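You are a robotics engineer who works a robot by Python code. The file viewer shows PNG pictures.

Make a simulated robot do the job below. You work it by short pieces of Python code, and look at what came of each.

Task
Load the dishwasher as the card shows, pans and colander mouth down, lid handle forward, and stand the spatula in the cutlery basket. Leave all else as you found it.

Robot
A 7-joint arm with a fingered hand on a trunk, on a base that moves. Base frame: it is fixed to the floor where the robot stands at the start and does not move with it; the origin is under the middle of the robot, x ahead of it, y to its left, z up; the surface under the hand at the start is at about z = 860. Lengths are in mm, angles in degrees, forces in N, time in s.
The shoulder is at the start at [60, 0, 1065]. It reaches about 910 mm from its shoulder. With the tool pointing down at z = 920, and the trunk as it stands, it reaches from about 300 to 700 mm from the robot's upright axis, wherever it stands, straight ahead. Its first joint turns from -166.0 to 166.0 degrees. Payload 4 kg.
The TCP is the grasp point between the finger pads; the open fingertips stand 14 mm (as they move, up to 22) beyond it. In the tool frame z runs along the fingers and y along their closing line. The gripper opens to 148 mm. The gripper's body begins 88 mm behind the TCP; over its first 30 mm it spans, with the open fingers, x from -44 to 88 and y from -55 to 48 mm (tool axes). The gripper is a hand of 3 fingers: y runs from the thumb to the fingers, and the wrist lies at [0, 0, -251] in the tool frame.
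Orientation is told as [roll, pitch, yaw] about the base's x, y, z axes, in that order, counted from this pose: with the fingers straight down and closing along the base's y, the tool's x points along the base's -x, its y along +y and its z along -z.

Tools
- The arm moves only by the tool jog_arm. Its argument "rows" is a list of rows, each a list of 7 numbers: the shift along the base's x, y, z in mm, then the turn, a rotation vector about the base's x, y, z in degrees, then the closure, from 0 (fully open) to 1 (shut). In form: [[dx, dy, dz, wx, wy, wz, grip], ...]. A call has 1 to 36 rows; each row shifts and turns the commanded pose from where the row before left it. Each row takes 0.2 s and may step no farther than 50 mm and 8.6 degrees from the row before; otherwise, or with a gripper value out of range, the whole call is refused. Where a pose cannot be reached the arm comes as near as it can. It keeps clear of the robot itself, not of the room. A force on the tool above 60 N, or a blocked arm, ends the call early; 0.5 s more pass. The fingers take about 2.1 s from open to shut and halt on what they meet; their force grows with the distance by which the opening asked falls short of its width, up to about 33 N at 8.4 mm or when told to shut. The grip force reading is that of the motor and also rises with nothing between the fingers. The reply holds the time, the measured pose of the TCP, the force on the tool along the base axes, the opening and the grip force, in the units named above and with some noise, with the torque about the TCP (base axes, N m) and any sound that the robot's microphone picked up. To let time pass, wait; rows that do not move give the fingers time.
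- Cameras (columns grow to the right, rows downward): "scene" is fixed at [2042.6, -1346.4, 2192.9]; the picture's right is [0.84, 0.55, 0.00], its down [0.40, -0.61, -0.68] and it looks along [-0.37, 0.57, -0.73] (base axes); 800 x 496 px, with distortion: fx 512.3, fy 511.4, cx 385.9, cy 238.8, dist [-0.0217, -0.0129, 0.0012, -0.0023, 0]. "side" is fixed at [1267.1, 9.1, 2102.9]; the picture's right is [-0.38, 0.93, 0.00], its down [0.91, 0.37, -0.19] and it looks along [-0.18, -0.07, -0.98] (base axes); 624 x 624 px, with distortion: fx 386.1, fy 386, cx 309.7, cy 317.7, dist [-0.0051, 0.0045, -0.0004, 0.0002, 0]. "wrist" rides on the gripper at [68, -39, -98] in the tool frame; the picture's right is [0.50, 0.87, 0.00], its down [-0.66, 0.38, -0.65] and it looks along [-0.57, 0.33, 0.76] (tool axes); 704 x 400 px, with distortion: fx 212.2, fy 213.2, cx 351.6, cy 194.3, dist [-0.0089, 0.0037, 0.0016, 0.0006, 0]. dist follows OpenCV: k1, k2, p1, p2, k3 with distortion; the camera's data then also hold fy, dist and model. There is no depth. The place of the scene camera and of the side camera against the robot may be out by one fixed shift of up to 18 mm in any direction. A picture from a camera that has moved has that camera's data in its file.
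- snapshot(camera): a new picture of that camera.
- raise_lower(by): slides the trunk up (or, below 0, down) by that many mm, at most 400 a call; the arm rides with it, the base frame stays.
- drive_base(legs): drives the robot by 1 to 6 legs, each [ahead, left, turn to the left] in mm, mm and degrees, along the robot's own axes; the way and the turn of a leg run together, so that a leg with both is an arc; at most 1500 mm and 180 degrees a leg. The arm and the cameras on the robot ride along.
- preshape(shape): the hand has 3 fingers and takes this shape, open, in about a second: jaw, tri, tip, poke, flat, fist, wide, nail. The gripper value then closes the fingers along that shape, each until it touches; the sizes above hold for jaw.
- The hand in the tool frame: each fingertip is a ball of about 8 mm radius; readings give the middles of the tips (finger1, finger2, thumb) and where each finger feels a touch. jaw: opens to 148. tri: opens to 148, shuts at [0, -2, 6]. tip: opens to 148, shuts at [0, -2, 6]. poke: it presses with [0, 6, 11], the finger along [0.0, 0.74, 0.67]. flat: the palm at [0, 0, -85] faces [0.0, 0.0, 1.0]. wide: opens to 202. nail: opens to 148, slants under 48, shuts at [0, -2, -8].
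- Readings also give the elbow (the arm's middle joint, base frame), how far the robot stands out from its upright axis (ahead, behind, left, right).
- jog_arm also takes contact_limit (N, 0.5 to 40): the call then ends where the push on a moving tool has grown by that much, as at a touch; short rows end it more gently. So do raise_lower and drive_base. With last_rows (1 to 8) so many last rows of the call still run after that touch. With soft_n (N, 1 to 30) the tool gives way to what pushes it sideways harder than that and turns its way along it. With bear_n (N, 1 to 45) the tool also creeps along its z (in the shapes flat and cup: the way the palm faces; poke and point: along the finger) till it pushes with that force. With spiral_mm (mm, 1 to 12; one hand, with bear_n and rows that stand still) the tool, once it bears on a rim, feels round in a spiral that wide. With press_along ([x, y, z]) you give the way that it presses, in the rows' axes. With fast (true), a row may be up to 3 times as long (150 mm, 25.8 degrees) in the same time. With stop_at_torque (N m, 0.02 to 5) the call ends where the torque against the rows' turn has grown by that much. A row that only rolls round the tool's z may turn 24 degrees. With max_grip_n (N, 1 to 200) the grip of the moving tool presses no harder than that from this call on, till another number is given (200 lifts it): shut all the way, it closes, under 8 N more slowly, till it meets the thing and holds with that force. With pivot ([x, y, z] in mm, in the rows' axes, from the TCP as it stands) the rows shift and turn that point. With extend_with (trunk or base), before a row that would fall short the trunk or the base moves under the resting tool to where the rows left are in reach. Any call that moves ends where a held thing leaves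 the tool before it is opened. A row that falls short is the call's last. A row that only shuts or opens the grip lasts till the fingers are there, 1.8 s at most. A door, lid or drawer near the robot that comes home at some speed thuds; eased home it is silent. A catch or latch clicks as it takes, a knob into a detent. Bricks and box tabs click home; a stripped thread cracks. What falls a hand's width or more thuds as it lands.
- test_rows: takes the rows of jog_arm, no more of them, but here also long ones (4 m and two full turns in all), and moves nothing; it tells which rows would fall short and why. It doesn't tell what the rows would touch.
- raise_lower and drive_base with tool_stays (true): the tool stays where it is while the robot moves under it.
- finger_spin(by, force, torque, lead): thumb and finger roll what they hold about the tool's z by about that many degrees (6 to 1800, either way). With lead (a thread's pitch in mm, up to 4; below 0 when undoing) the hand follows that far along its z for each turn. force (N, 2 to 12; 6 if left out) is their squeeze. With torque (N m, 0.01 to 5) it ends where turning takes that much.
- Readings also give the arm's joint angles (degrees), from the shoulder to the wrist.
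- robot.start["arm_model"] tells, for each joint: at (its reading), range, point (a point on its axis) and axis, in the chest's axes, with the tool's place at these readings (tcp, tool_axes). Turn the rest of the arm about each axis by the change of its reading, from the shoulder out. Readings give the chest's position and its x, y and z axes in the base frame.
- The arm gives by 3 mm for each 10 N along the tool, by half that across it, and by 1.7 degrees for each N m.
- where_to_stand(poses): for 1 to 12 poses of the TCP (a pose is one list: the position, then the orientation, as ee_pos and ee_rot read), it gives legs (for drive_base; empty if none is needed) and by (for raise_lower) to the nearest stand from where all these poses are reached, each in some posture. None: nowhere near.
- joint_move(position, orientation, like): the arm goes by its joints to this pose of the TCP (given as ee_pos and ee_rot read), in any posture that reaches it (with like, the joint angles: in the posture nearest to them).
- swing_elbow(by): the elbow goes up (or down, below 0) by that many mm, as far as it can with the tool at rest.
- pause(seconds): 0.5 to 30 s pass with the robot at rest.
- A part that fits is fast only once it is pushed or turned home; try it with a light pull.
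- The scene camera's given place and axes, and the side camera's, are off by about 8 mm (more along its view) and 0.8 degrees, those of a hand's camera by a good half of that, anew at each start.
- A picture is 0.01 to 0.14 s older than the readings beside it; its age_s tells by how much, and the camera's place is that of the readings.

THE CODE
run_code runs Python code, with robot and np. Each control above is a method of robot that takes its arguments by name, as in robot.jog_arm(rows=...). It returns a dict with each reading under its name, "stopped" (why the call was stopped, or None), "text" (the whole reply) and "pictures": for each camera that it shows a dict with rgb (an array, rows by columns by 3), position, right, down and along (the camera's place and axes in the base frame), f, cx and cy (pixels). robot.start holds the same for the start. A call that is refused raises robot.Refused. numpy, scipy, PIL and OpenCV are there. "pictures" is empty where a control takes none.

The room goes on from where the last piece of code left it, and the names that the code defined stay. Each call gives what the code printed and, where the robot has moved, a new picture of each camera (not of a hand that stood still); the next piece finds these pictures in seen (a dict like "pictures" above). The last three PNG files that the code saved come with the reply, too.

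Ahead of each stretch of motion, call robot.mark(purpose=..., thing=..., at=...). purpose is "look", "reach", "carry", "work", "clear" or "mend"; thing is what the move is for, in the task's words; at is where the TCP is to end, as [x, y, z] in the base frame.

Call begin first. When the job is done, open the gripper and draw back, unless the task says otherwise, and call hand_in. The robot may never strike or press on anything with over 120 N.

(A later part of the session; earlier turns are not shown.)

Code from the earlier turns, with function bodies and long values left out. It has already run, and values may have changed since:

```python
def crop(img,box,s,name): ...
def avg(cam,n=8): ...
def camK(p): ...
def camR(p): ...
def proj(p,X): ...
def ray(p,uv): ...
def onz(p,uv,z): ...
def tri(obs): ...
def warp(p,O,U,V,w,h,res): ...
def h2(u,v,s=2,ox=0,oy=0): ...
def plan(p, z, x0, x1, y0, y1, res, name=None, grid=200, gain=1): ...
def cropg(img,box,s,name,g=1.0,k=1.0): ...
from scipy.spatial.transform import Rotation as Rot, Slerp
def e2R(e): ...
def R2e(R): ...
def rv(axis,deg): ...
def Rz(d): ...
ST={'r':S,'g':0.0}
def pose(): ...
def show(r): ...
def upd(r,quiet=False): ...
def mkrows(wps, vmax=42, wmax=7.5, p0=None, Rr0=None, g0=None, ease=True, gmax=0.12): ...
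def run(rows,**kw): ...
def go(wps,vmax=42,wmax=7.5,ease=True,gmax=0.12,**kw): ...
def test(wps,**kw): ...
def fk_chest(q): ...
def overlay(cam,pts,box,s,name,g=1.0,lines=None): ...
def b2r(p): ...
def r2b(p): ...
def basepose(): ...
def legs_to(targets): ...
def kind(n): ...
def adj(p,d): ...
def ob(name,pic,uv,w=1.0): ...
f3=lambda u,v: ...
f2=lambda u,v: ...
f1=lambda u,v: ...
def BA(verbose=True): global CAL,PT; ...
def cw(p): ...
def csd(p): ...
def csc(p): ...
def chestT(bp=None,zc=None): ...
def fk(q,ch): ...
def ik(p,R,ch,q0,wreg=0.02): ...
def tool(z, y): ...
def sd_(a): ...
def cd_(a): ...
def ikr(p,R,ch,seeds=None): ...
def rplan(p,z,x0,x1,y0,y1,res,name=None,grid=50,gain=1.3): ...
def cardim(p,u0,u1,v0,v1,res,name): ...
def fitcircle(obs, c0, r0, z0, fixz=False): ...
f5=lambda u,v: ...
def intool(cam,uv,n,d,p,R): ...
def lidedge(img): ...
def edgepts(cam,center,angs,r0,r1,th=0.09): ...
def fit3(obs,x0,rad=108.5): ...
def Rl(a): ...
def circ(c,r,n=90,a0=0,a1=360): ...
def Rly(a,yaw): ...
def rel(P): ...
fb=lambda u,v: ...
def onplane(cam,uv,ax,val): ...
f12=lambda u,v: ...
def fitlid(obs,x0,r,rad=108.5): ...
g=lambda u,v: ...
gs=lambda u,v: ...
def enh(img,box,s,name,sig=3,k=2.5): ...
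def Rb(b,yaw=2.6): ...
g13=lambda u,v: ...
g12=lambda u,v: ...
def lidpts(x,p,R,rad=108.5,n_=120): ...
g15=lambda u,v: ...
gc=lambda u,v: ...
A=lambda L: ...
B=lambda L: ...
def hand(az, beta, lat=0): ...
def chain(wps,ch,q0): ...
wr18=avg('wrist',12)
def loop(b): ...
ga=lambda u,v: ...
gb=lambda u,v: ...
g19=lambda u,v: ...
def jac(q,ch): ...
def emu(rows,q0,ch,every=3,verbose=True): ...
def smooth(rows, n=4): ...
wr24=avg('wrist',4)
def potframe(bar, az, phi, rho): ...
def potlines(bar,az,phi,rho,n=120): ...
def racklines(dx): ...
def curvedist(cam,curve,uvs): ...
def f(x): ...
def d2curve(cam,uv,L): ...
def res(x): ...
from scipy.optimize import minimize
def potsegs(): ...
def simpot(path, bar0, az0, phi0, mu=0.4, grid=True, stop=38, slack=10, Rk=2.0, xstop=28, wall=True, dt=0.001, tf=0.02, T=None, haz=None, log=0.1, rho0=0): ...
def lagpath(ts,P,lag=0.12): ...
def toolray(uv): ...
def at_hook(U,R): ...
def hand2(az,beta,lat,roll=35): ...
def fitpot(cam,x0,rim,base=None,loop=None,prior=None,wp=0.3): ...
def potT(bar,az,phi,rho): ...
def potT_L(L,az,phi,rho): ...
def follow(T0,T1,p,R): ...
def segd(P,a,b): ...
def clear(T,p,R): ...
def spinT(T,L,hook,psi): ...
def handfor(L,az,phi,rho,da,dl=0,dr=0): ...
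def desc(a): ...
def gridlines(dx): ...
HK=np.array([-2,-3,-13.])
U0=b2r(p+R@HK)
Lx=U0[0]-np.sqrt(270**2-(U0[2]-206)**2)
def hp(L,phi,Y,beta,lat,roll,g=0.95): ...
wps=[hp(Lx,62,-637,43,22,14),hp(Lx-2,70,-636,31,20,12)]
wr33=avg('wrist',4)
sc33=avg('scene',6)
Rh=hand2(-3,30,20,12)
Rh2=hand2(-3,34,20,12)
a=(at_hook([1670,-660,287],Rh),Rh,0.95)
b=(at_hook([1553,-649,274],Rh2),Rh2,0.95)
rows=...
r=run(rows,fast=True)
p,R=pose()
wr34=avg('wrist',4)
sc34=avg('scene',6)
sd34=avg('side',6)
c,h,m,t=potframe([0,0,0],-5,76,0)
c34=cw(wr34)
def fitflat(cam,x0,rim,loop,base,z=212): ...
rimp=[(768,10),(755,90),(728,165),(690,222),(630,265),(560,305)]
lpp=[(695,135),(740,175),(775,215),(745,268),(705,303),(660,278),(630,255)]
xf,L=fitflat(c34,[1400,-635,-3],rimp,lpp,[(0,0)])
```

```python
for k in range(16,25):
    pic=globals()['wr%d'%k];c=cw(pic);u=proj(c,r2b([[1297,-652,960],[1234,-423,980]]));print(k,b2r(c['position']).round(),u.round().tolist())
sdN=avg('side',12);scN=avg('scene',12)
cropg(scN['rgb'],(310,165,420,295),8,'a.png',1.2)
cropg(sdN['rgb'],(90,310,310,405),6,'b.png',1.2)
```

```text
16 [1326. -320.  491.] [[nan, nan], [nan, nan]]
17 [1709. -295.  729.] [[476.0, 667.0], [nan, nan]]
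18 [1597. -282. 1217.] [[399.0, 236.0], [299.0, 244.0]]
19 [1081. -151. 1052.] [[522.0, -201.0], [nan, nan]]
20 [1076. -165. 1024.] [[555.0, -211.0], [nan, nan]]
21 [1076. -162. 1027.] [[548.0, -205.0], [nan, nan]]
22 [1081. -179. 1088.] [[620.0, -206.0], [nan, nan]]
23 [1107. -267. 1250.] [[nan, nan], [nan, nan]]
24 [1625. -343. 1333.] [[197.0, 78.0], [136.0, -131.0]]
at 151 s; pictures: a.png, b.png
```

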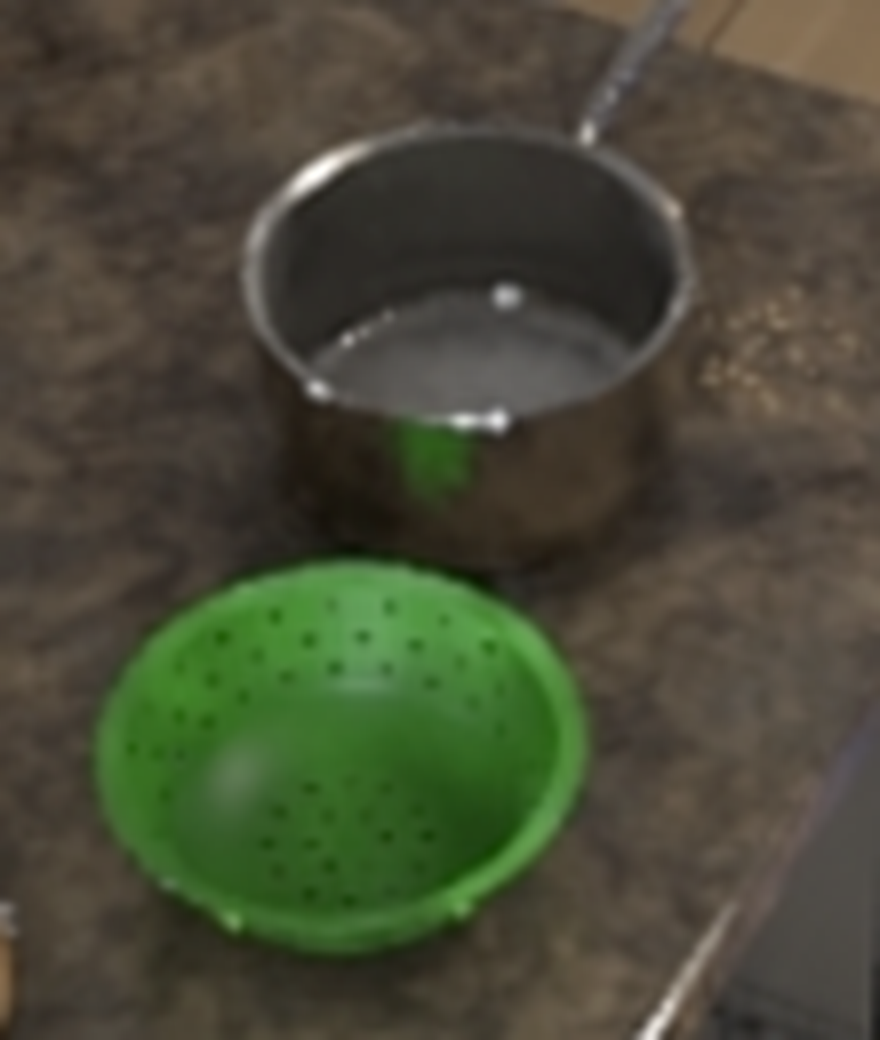

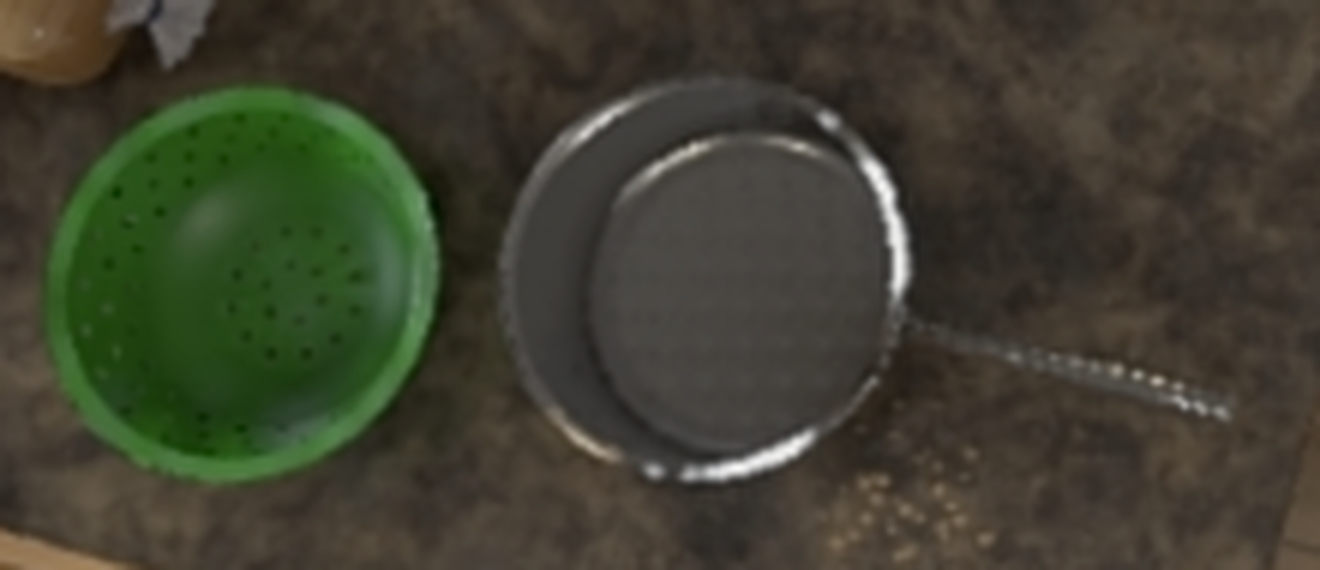

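```python
cropg(wr18['rgb'],(240,190,460,310),6,'a.png',1.2)
cropg(wr24['rgb'],(120,10,300,150),6,'b.png',1.2)
```

```text
at 151 s; pictures: a.png, b.png
```

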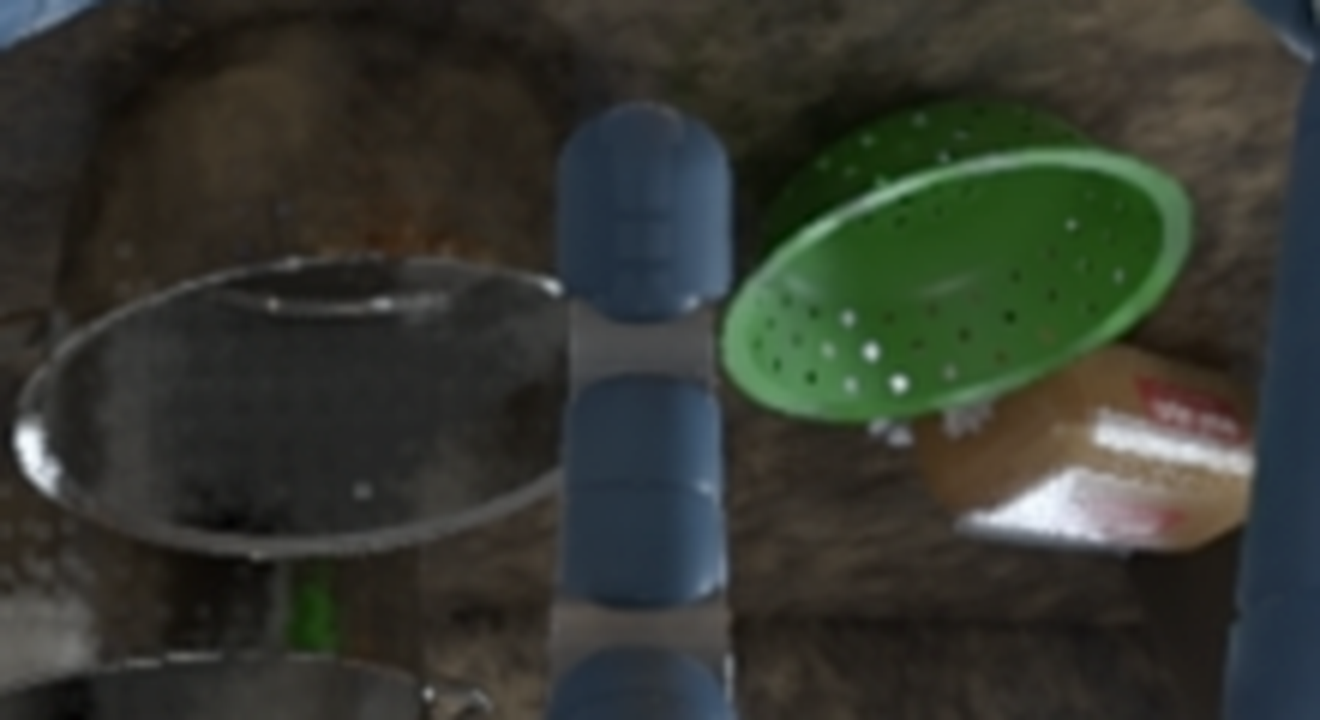

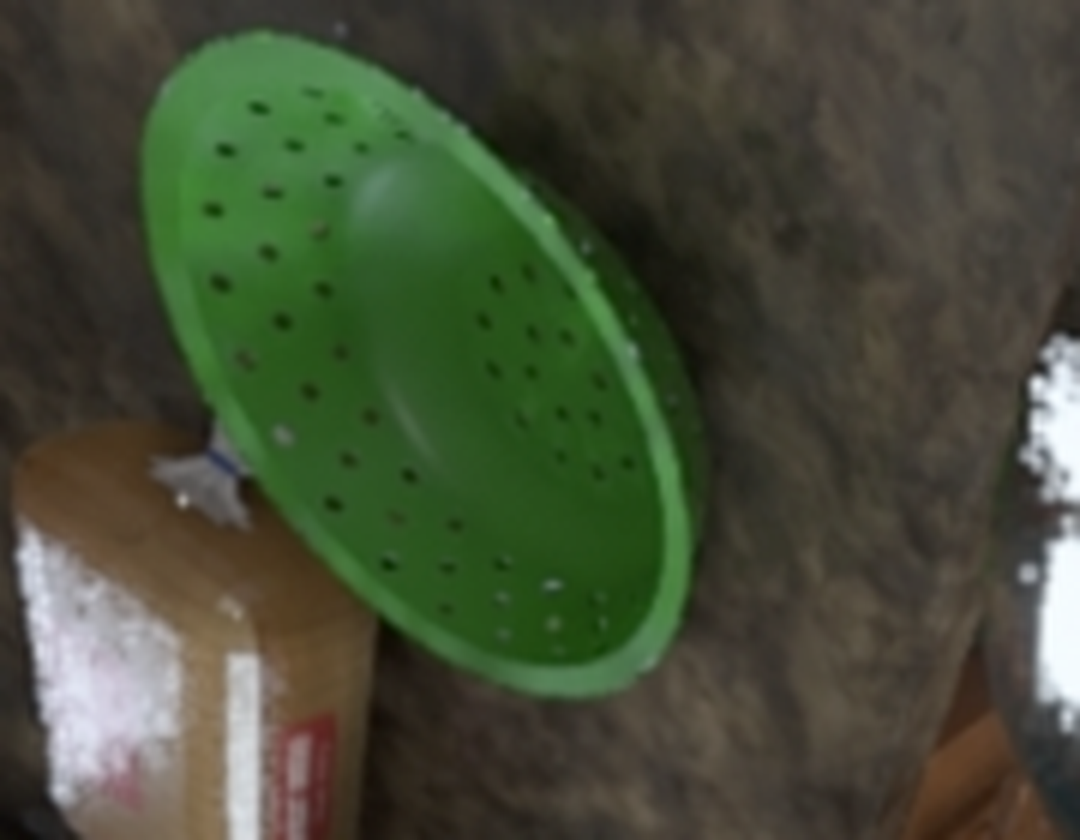

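```python
ca,cb=cw(wr18),cw(wr24);cs=csc(scN);cd2=csd(sdN)
A=lambda L:np.array([h2(u,v,6,240,190) for u,v in L]);B=lambda L:np.array([h2(u,v,6,120,10) for u,v in L]);C=lambda L:np.array([h2(u,v,8,310,165) for u,v in L]);Dd=lambda L:np.array([h2(u,v,6,90,310) for u,v in L])
outer=[(ca,A([(720,345),(760,268),(850,205),(950,165),(1060,147),(1160,165),(1192,215),(1165,290),(1090,350),(980,400),(860,421),(760,402)])),
(cb,B([(265,32),(160,95),(142,190),(185,360),(260,485),(380,615),(480,680),(580,698),(660,655),(692,550),(668,430),(600,275),(510,172),(400,78)])),
(cs,C([(96,760),(150,645),(250,580),(360,561),(480,592),(565,665),(588,740),(555,835),(470,905),(180,880),(120,830)])),
(cd2,Dd([(46,310),(90,180),(170,110),(255,87),(370,130),(437,260),(405,370),(320,455),(215,483),(100,435)]))]
inner=[(ca,A([(752,345),(800,265),(900,202),(1050,166),(1135,178),(1160,228),(1130,290),(1060,342)])),
(cb,B([(180,190),(205,350),(290,495),(400,605),(540,662),(630,635),(664,540),(635,410),(570,270),(470,165),(370,97),(270,75)]))]
a=np.linspace(0,2*np.pi,200)
def ringp(cx,cy,z,r): return r2b(np.c_[cx+r*np.cos(a),cy+r*np.sin(a),np.full(len(a),z)])
def rs(x): return np.concatenate([d2curve(c,uv,ringp(x[0],x[1],x[2],x[3])) for c,uv in outer]+[d2curve(c,uv,ringp(x[0],x[1],x[2]+x[5],x[4])) for c,uv in inner])
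xx=np.array([1297,-652,974,97,87,0.])
for it in range(3):
    o=minimize(lambda d:np.sum(rs(xx+d)**2),np.zeros(6),method='Nelder-Mead',options=dict(initial_simplex=np.r_[np.zeros((1,6)),3*np.eye(6)],maxfev=900));xx=xx+o.x
print(xx.round(1),np.sqrt(o.fun/len(rs(xx))))
prof=[(xx[3],0),(xx[4]+1,-3),(83,-15),(78,-28),(72,-40),(63,-51),(48,-60)]
Lp=[ringp(xx[0],xx[1],xx[2]+d,r) for r,d in prof]
overlay(ca,None,(350,195,450,270),12,'a.png',1.4,lines=Lp);overlay(cb,None,(130,10,260,140),8,'b.png',1.4,lines=Lp)
```

```text
[1296.3 -650.   973.6   96.7   86.    -1.4] 1.0541619783623744
at 151 s; pictures: a.png, b.png
```

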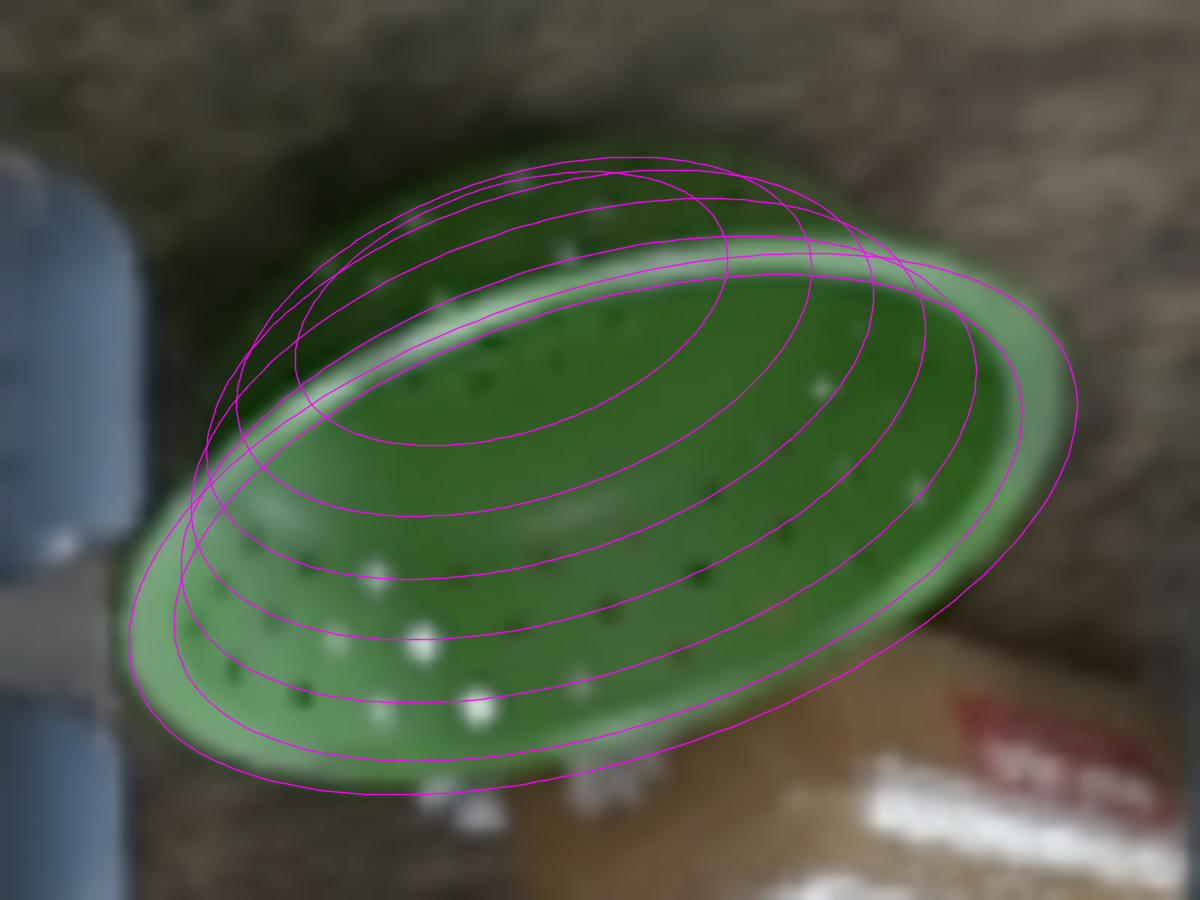

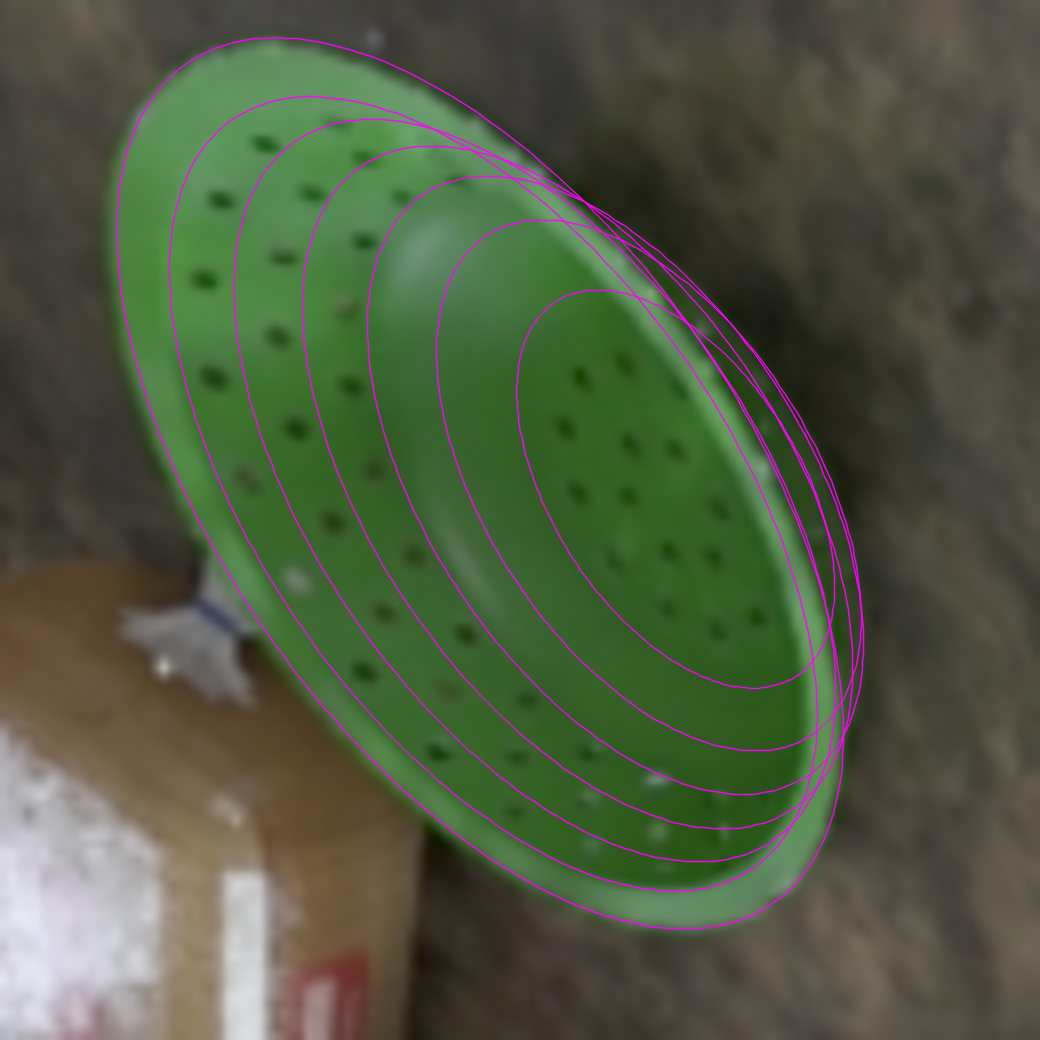

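```python
Ra=hand2(0,12,14,6);Rb_=hand2(0,-4,10,0)
wps=[(r2b([1610,-620,292]),hand2(0,26,18,10),0.95),(r2b([1685,-545,298]),Ra,0.95),(r2b([1706,-527,298]),Rb_,0.95)]
for a_ in wps: desc(a_)
rows1=smooth(mkrows(wps,vmax=32,wmax=7,ease=False),3);print(len(rows1))
q=emu(rows1,ST['r']['joint angles'],chestT(),3)
rows2=mkrows([(r2b([1788,-527,298]),Rb_,0.95)],vmax=10,ease=False,p0=wps[-1][0],Rr0=Rb_);q=emu(rows2,q,chestT(),5)
def colR(az,el,flip=False):
    e=np.array([cd_(az),sd_(az),0]);up=np.array([0,0,1.]);z=-(e*cd_(el)+up*sd_(el));y=-up*cd_(el)+e*sd_(el)
    return tool(z,-y if flip else y)
CC=np.array([1296.3,-650,973.6])
def colP(az,r,dz): return r2b(CC+[r*cd_(az),r*sd_(az),dz])
ch=chestT([1642,80,-90.4],577+520)
Rc=colR(32,15)
w3=[(r2b([1660,-535,960]),Rot.from_rotvec(0.45*Rot.from_matrix(Rc@Rb_.T).as_rotvec()).as_matrix()@Rb_,0.8),(colP(32,175,18),Rc,0.65),(colP(32,95,-3),Rc,0.65)]
rows3=mkrows(w3,p0=r2b([1788,-527,818]),Rr0=Rb_,g0=0.95);q3=emu(rows3,q,ch,2)
print(np.degrees(Rot.from_matrix(Rc@Rb_.T).magnitude()))
```

```text
[1610. -620.  292.] wrist [1715. -542.  507.] d 571.0 beta 26.0 lat 18.0 cam [1617. -520.  367.] f2 base [1668. -634.  372.] f1 base [1669. -559.  344.]
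[1685. -545.  298.] wrist [1736. -484.  536.] d 515.0 beta 12.0 lat 14.0 cam [1670. -452.  381.] f2 base [1724. -565.  387.] f1 base [1728. -488.  367.]
[1706. -527.  298.] wrist [1689. -483.  545.] d 507.0 beta -4.0 lat 10.0 cam [1661. -443.  380.] f2 base [1723. -551.  393.] f1 base [1724. -472.  379.]
11
0 [1558. -649.  265.] q [-29.  83. -53.  62.  27.  36. -80.] elb [1780. -288.  599.] d 603.0 err 0.0
3 [1618. -613.  291.] q [-34.  71. -47.  75.  28.  34. -88.] elb [1802. -266.  665.] d 568.0 err 0.0
6 [1677. -556.  297.] q [-36.  59. -39.  89.  32.  31. -96.] elb [1800. -240.  726.] d 524.0 err 0.0
9 [1705. -529.  297.] q [ -24.   51.  -25.   93.   37.   33. -111.] elb [1742. -246.  761.] d 508.0 err 0.0
10 [1707. -528.  297.] q [ -22.   51.  -23.   93.   38.   34. -113.] elb [1733. -248.  763.] d 509.0 err 0.0
0 [1716. -528.  297.] q [ -23.   51.  -23.   92.   38.   34. -112.] elb [1738. -247.  762.] d 510.0 err 0.0
5 [1761. -528.  297.] q [ -28.   52.  -24.   90.   38.   35. -106.] elb [1765. -240.  757.] d 517.0 err 0.0
8 [1789. -528.  297.] q [ -32.   53.  -25.   89.   37.   35. -102.] elb [1780. -235.  752.] d 523.0 err 0.0
0 [1776. -529.  836.] q [ -34.   52.  -29.   89.   34.   37. -100.] elb [1786. -226. 1280.] d 521.0 err 0.0
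2 [1733. -531.  901.] q [-43.  48. -41.  90.  23.  41. -96.] elb [1808. -194. 1301.] d 517.0 err 0.0
4 [1682. -535.  949.] q [-50.  48. -51.  92.  12.  42. -95.] elb [1825. -174. 1306.] d 510.0 err 0.0
6 [1625. -539.  969.] q [-54.  52. -58.  97.   4.  36. -95.] elb [1846. -168. 1291.] d 494.0 err 0.0
8 [1558. -542.  982.] q [-56.  59. -66. 102.  -1.  25. -94.] elb [1866. -174. 1260.] d 471.0 err 0.0
10 [1488. -550.  989.] q [-54.  71. -72. 106.  -5.  12. -92.] elb [1881. -197. 1199.] d 455.0 err 0.0
12 [1420. -569.  987.] q [-47.  82. -76. 104.  -4.   3. -89.] elb [1862. -234. 1133.] d 464.0 err 0.0
14 [1376. -601.  970.] q [-38.  85. -75.  95.  -4.   2. -89.] elb [1820. -267. 1116.] d 501.0 err 0.0
82.32234930505706
at 151 s; pictures: none, as the robot has not moved
```

```python
robot.mark(purpose='mend',thing='lower rack',at=r2b([1783,-527,298]).tolist())
r=run(rows1);print(b2r(r['ee_pos']))
r=go([(r2b([1785,-527,298]),Rb_,0.95)],vmax=10,ease=False,contact_limit=8);print(b2r(r['ee_pos']))
wr35=avg('wrist',4);sc35=avg('scene',6);sd35=avg('side',6)
e=np.array([cd_(-10),sd_(-10),0]);L=potlines(np.r_[1402.6+66,-632,212]+135*e,-10,90,0)
overlay(cw(wr35),None,(0,0,704,400),2,'a.png',1.6,lines=L+gridlines(0));overlay(csc(sc35),None,(320,290,520,470),5,'b.png',1.7,lines=L+racklines(0)[:1]);rplan(csd(sd35),318,1500,1900,-860,-160,0.7,'c.png',50,0.9);
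```

```text
t 153.6 stop: None pos [1751.1, -346.0, 296.3] rot [3.8, -9.6, -84.6] F [-0.1, -0.1, -0.4] M [0.0, 0.01, 0.01] open 6.3 gf 0.1
  q [-22.6, 51.2, -24.2, 92.6, 39.3, 34.4, -113.7] elbow [1755.8, -65.1, 761.3] base [1626.0, 251.5, -84.5] trunk [-10.0, 580.0]
   {"joints allow a turn about the tool's z of": [300.0, -130.0], 'stops so far': 1}
[1705.34044269 -527.14436783  296.3       ]
t 157.4 stop: None pos [1826.5, -338.4, 297.8] rot [4.4, -10.0, -84.6] F [-7.7, 0.0, 0.1] M [0.05, -0.16, 0.28] open 6.2 gf 0.0
  q [-31.0, 52.6, -25.3, 89.6, 38.4, 35.3, -104.1] elbow [1790.0, -46.4, 753.3] base [1625.9, 251.4, -84.5] trunk [-10.0, 580.0]
   {'touch': [[32.8, 24.5, -26.0], None, None], "joints allow a turn about the tool's z of": [290.0, -140.0], 'stops so far': 1}
[1781.12180992 -527.46744755  297.8       ]
at 157 s; pictures: scene, wrist, side, a.png, b.png, c.png
```

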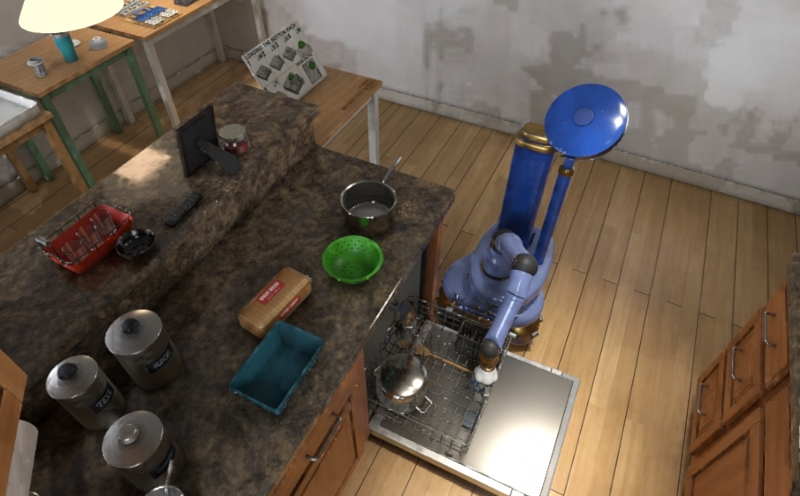

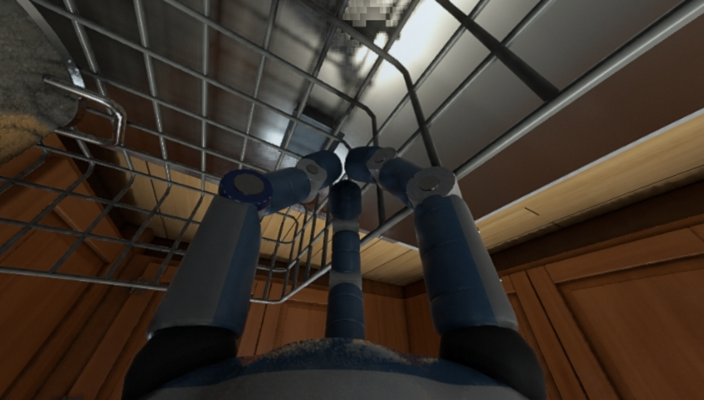

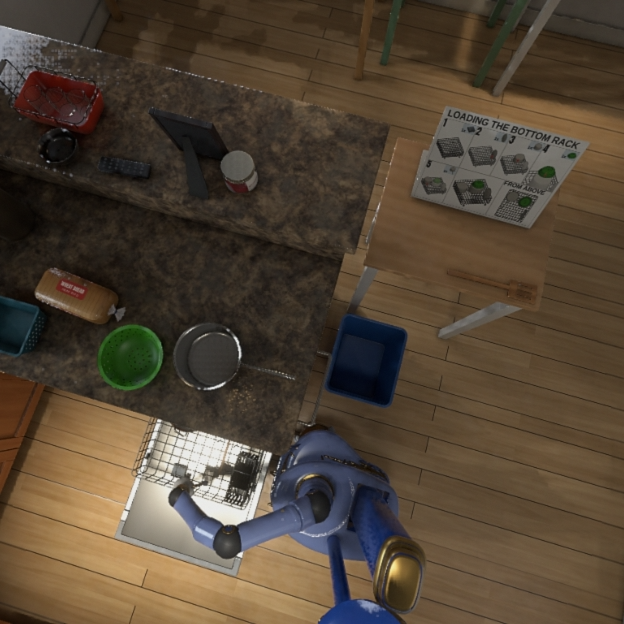

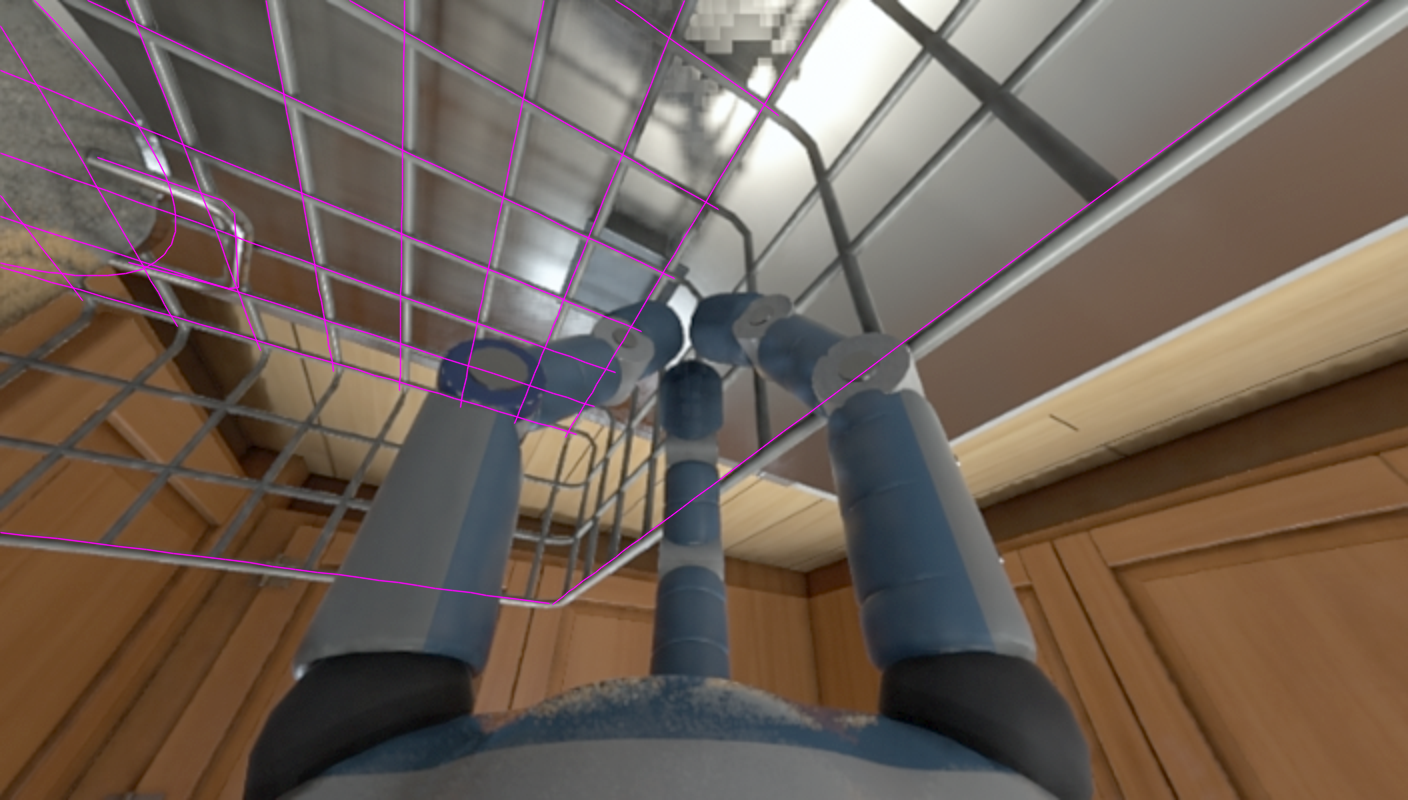

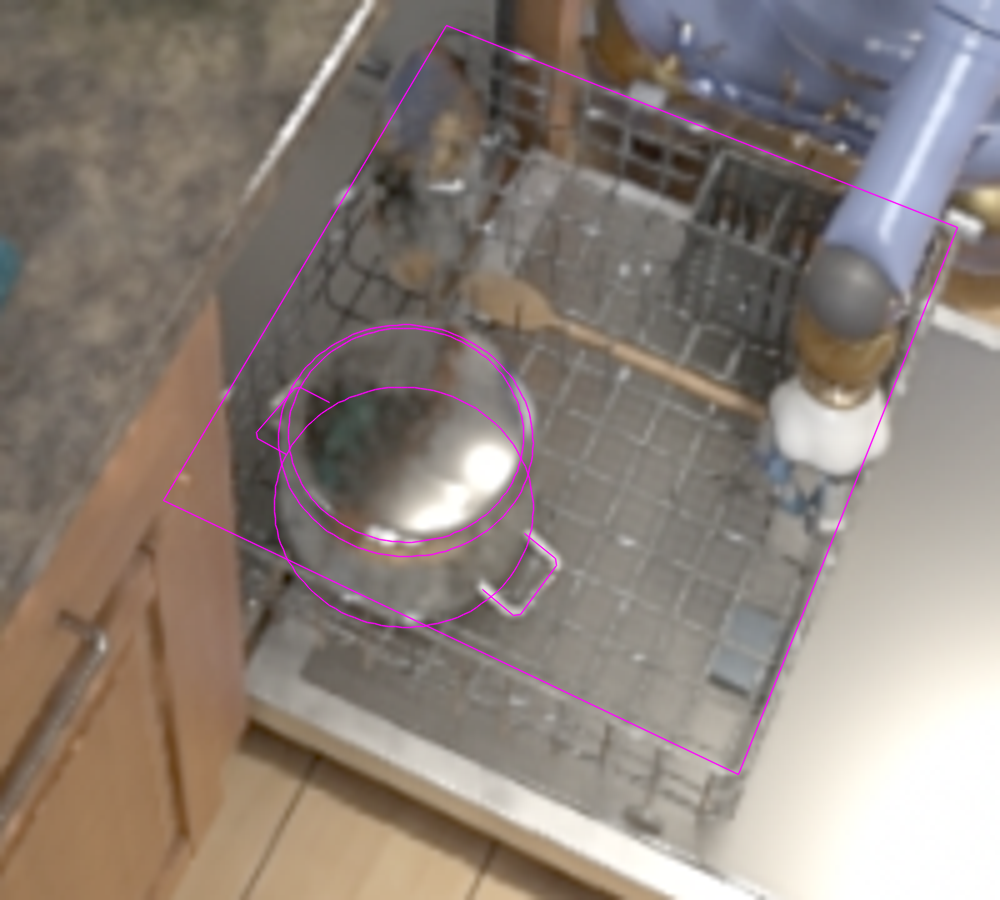

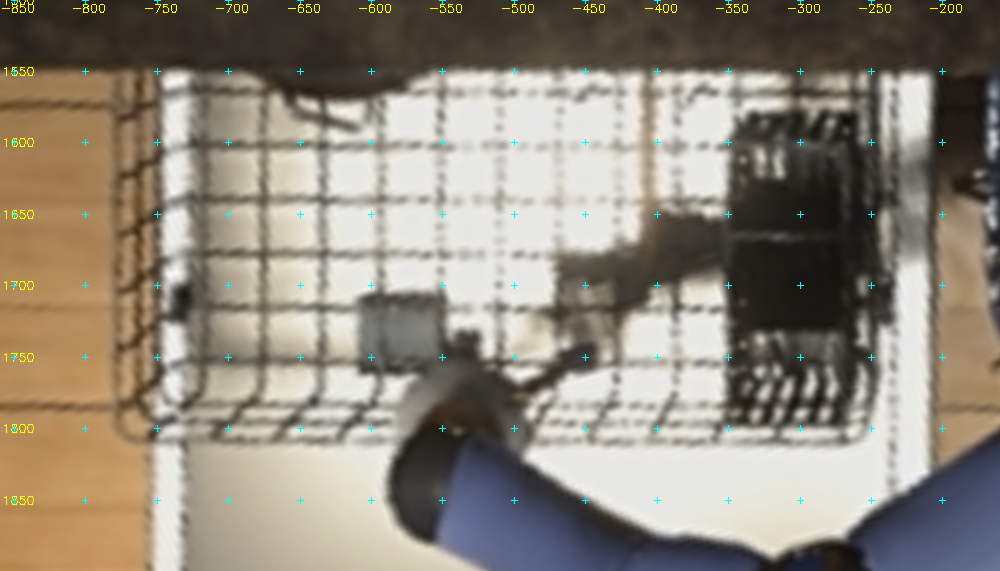

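```python
robot.mark(purpose='clear',thing='lower rack',at=r2b([1765,-527,340]).tolist())
r=run([[*r2b([-12,0,12]).round(2).tolist(),0,0,0,0.95],[*r2b([-8,0,30]).round(2).tolist(),0,0,0,0.95]])
robot.mark(purpose='reach',thing='colander',at=colP(32,97,-3).tolist())
r=upd(robot.raise_lower(by=400),True);r=upd(robot.raise_lower(by=110))
p,R=pose();print(b2r(p))
w3=[(r2b([1650,-535,965]),Rot.from_rotvec(0.45*Rot.from_matrix(Rc@R.T).as_rotvec()).as_matrix()@R,0.8),(colP(32,215,32),Rot.from_rotvec(0.92*Rot.from_matrix(Rc@R.T).as_rotvec()).as_matrix()@R,0.66),(colP(32,142,9),Rc,0.65)]
rows=smooth(mkrows(w3,ease=False),3);print(len(rows),robot.test_rows(rows=rows)['text'])
r=run(rows)
wr36=avg('wrist',4);c36=cw(wr36)
Lp=[ringp(CC[0],CC[1],CC[2]+d,r_) for r_,d in prof[:2]]
overlay(c36,None,(0,0,704,400),2,'a.png',1.4,lines=Lp)
```

```text
t 158.3 stop: None pos [1807.9, -339.7, 341.2] rot [4.3, -10.0, -84.9] F [0.4, 0.2, 0.5] M [0.02, 0.01, -0.02] open 6.4 gf 0.0
  q [-31.3, 47.7, -28.4, 91.2, 36.9, 39.2, -104.5] elbow [1777.5, -34.7, 778.1] base [1626.1, 251.4, -84.5] trunk [-10.0, 580.0]
   {"joints allow a turn about the tool's z of": [290.0, -130.0], 'stops so far': 1}
t 165.6 stop: None pos [1809.3, -340.1, 849.2] rot [4.2, -10.0, -84.9] F [0.6, 0.3, -0.4] M [-0.01, -0.02, 0.0] open 6.1 gf 0.0
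  q [-31.6, 47.7, -28.7, 91.2, 37.0, 39.4, -104.5] elbow [1780.5, -33.5, 1286.1] base [1626.0, 251.5, -84.5] trunk [-520.0, 70.0]
   {'stops so far': 1}
[1763.83833493 -527.3602452   849.2       ]
14 every row is in reach
fingertips at the last pose, as now bent (base frame): [[1458.0, -418.0, 976.0], [1470.0, -434.0, 977.0], [1460.0, -429.0, 993.0]]
t 168.8 stop: None pos [1467.2, -423.2, 982.8] rot [-74.9, -0.3, -51.8] F [-0.6, 0.2, -0.3] M [0.01, 0.07, 0.01] open 49.7 gf 0.1
  q [-46.2, 81.1, -76.4, 103.0, -7.2, 2.3, -87.8] elbow [1871.9, -40.0, 1128.7] base [1626.0, 251.5, -84.5] trunk [-520.0, 70.0]
   {"joints allow a turn about the tool's z of": [340.0, -150.0], 'stops so far': 1}
at 169 s; pictures: scene, wrist, side, a.png
```

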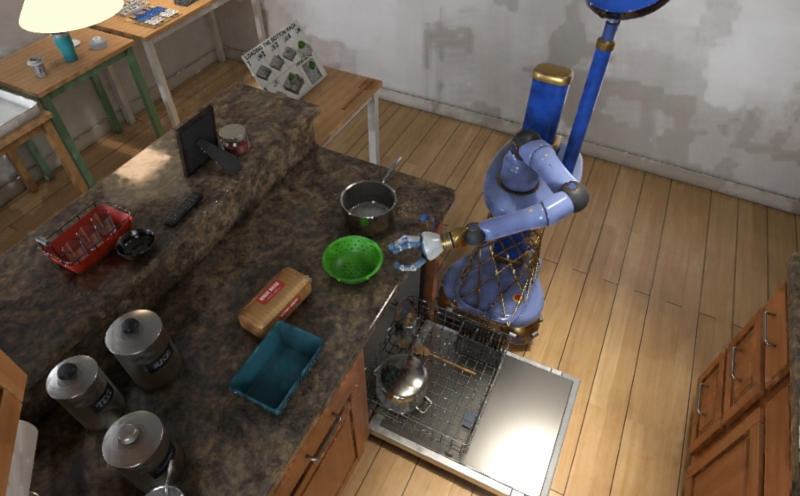

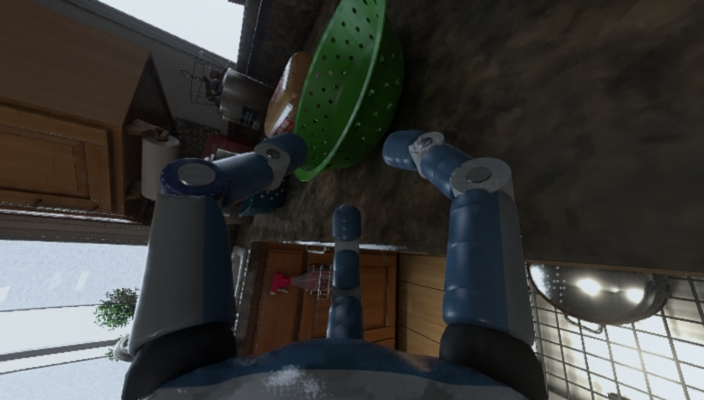

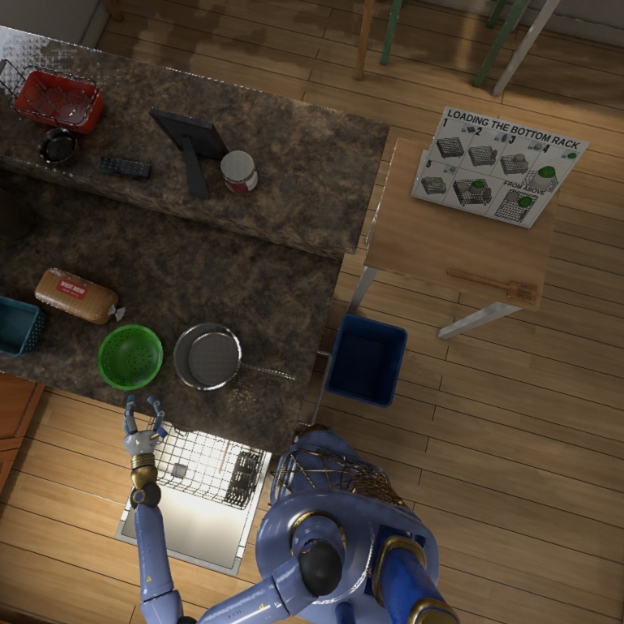

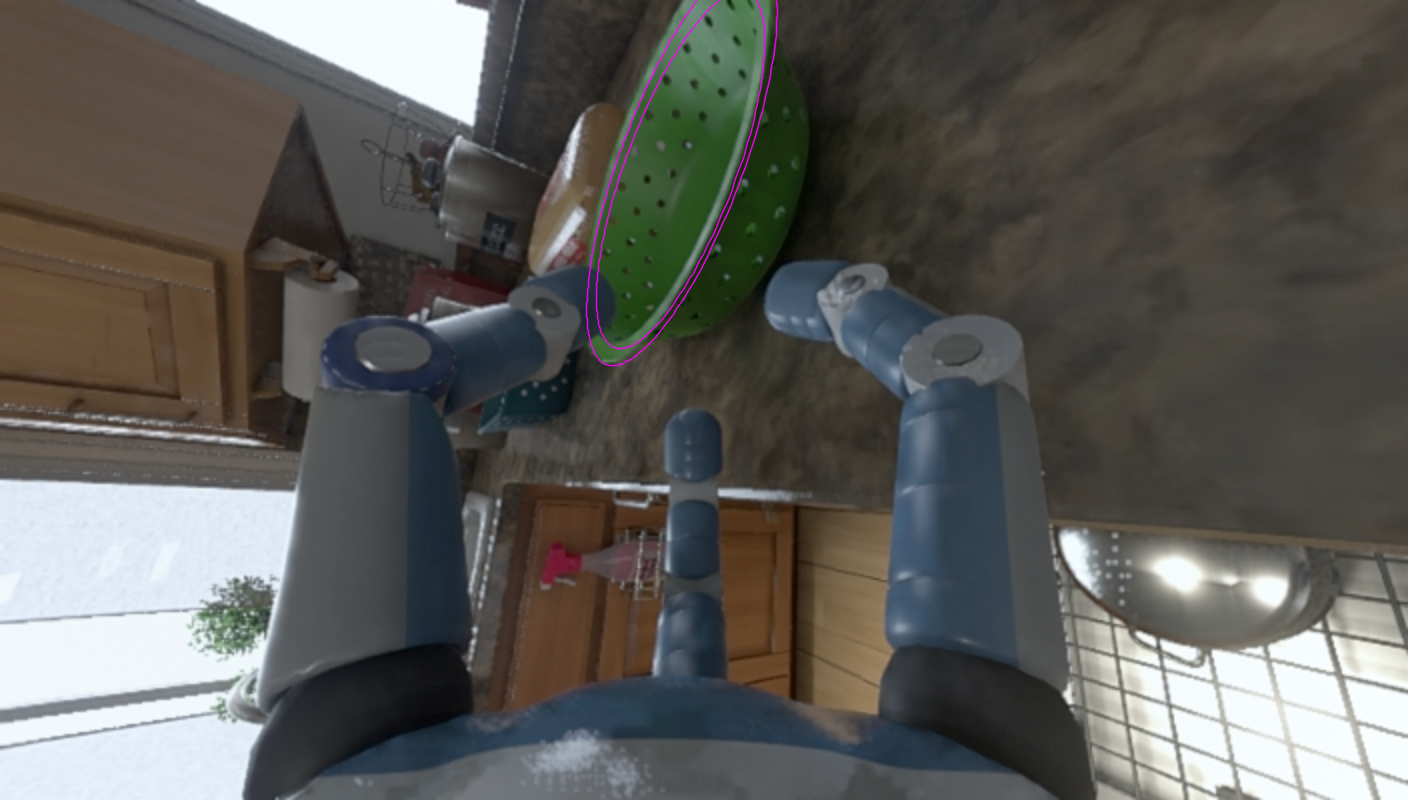

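```python
overlay(c36,None,(280,0,420,190),6,'a.png',1.3)
```

```text
at 169 s; pictures: a.png
```

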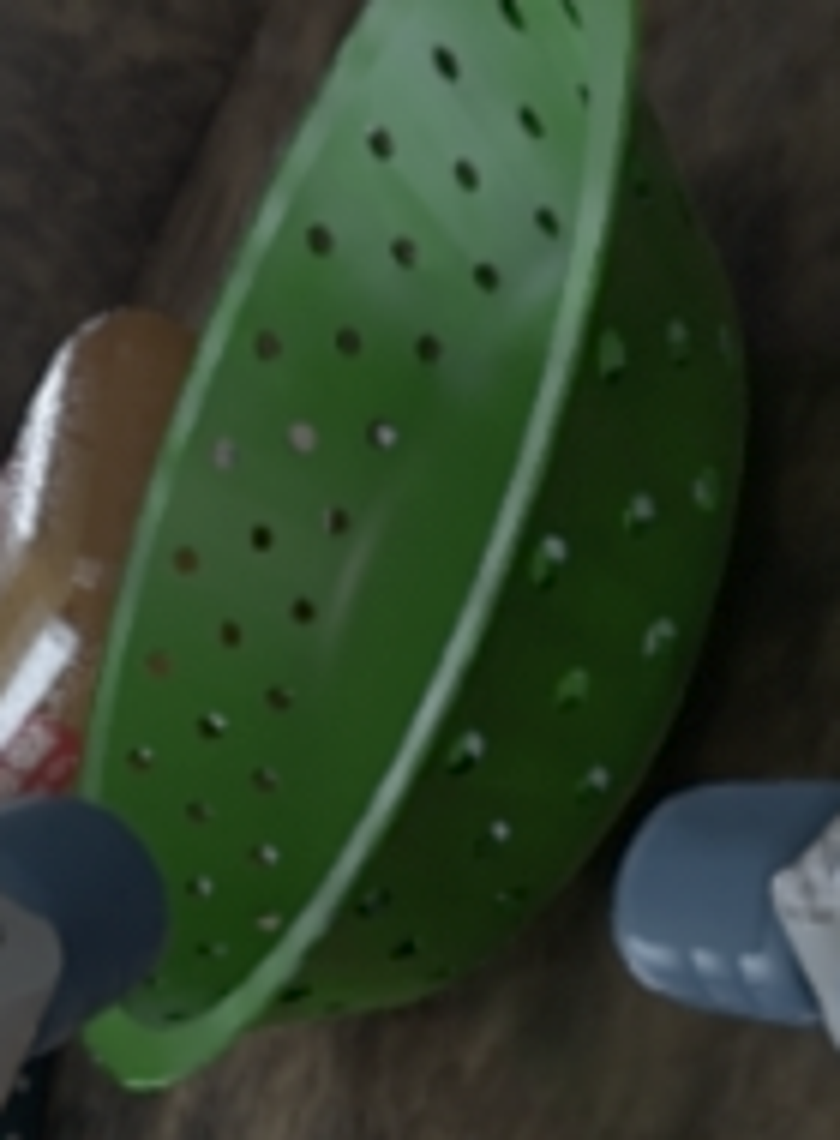

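```python
E=lambda L:np.array([h2(u,v,6,280,0) for u,v in L])
o36=E([(368,5),(300,130),(230,275),(165,440),(115,620),(83,780),(88,1040),(135,1085),(185,1073),(250,1020),(325,930),(410,790),(480,635),(545,465),(595,270),(628,100),(634,10)])
i36=E([(585,60),(575,220),(540,380),(490,560),(420,720),(345,850),(270,955),(215,1008),(165,1025),(125,1010)])
def rs(x): return np.concatenate([0.5*d2curve(c,uv,ringp(x[0],x[1],x[2],x[3])) for c,uv in outer]+[d2curve(c36,o36,ringp(x[0],x[1],x[2],x[3])),d2curve(c36,i36,ringp(x[0],x[1],x[2]+x[5],x[4]))])
for it in range(3):
    o=minimize(lambda d:np.sum(rs(xx+d)**2),np.zeros(6),method='Nelder-Mead',options=dict(initial_simplex=np.r_[np.zeros((1,6)),3*np.eye(6)],maxfev=900));xx=xx+o.x
print(xx.round(1),np.sqrt(o.fun/len(rs(xx))))
prof=[(xx[3],0),(xx[4],xx[5]),(84,-15),(79,-28),(74,-40),(65,-52),(50,-61)]
overlay(c36,None,(280,0,420,190),6,'a.png',1.3,lines=[ringp(xx[0],xx[1],xx[2]+d,r_) for r_,d in prof])
print(b2r(c36['position']))
```

```text
[1297.4 -647.6  977.4   96.    84.5   -2.7] 0.6127302266367948
[1451.94491993 -470.17781256 1042.57407598]
at 169 s; pictures: a.png
```

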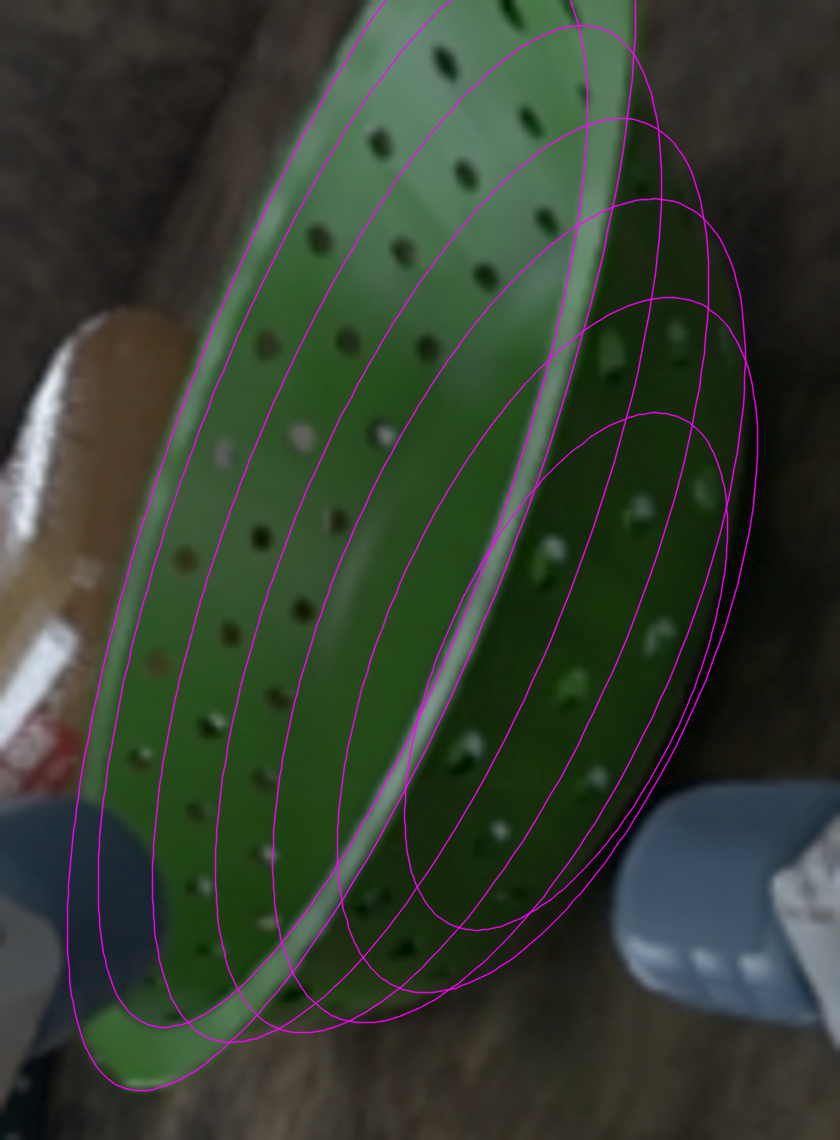

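```python
CC=np.array([1297.4,-647.6,977.4])
robot.mark(purpose='reach',thing='colander',at=colP(32,93,-4).tolist())
rows=mkrows([(colP(32,93,-4),Rc,0.74)],vmax=16)
rows+=[[0,0,0,0,0,0,0.86],[0,0,0,0,0,0,1]]+[[0,0,0,0,0,0,1]]*2
r=run(rows,max_grip_n=20);print(r['fingertips'],b2r(r['ee_pos']),colP(32,93,-4))
wr37=avg('wrist',4);c37=cw(wr37)
overlay(c37,None,(220,0,500,280),4,'a.png',1.4,lines=[ringp(CC[0],CC[1],CC[2],96)])
```

```text
t 172.2 stop: None pos [1432.3, -451.2, 974.4] rot [-74.9, 0.4, -51.8] F [0.2, -0.5, 0.9] M [0.02, -0.01, 0.01] open 12.4 gf 13.0
  q [-38.5, 82.3, -75.4, 96.0, -8.2, 1.8, -88.0] elbow [1839.1, -73.0, 1120.9] base [1626.0, 251.5, -84.5] trunk [-520.0, 70.0]
   {'mean force': [0.36, 0.23, 0.16], 'touch': [[4.9, 0.7, 5.6], [-4.2, 1.4, 5.5], [0.5, -3.8, 4.6]], "joints allow a turn about the tool's z of": [340.0, -150.0], 'stops so far': 1}
[[6.3, 4.4, 1.7], [-6.2, 4.4, 1.4], [-0.7, -11.8, 3.8]] [1377.29046811 -598.44439713  974.4       ] [1431.27033995 -451.18063399  973.4       ]
at 172 s; pictures: scene, wrist, side, a.png
```

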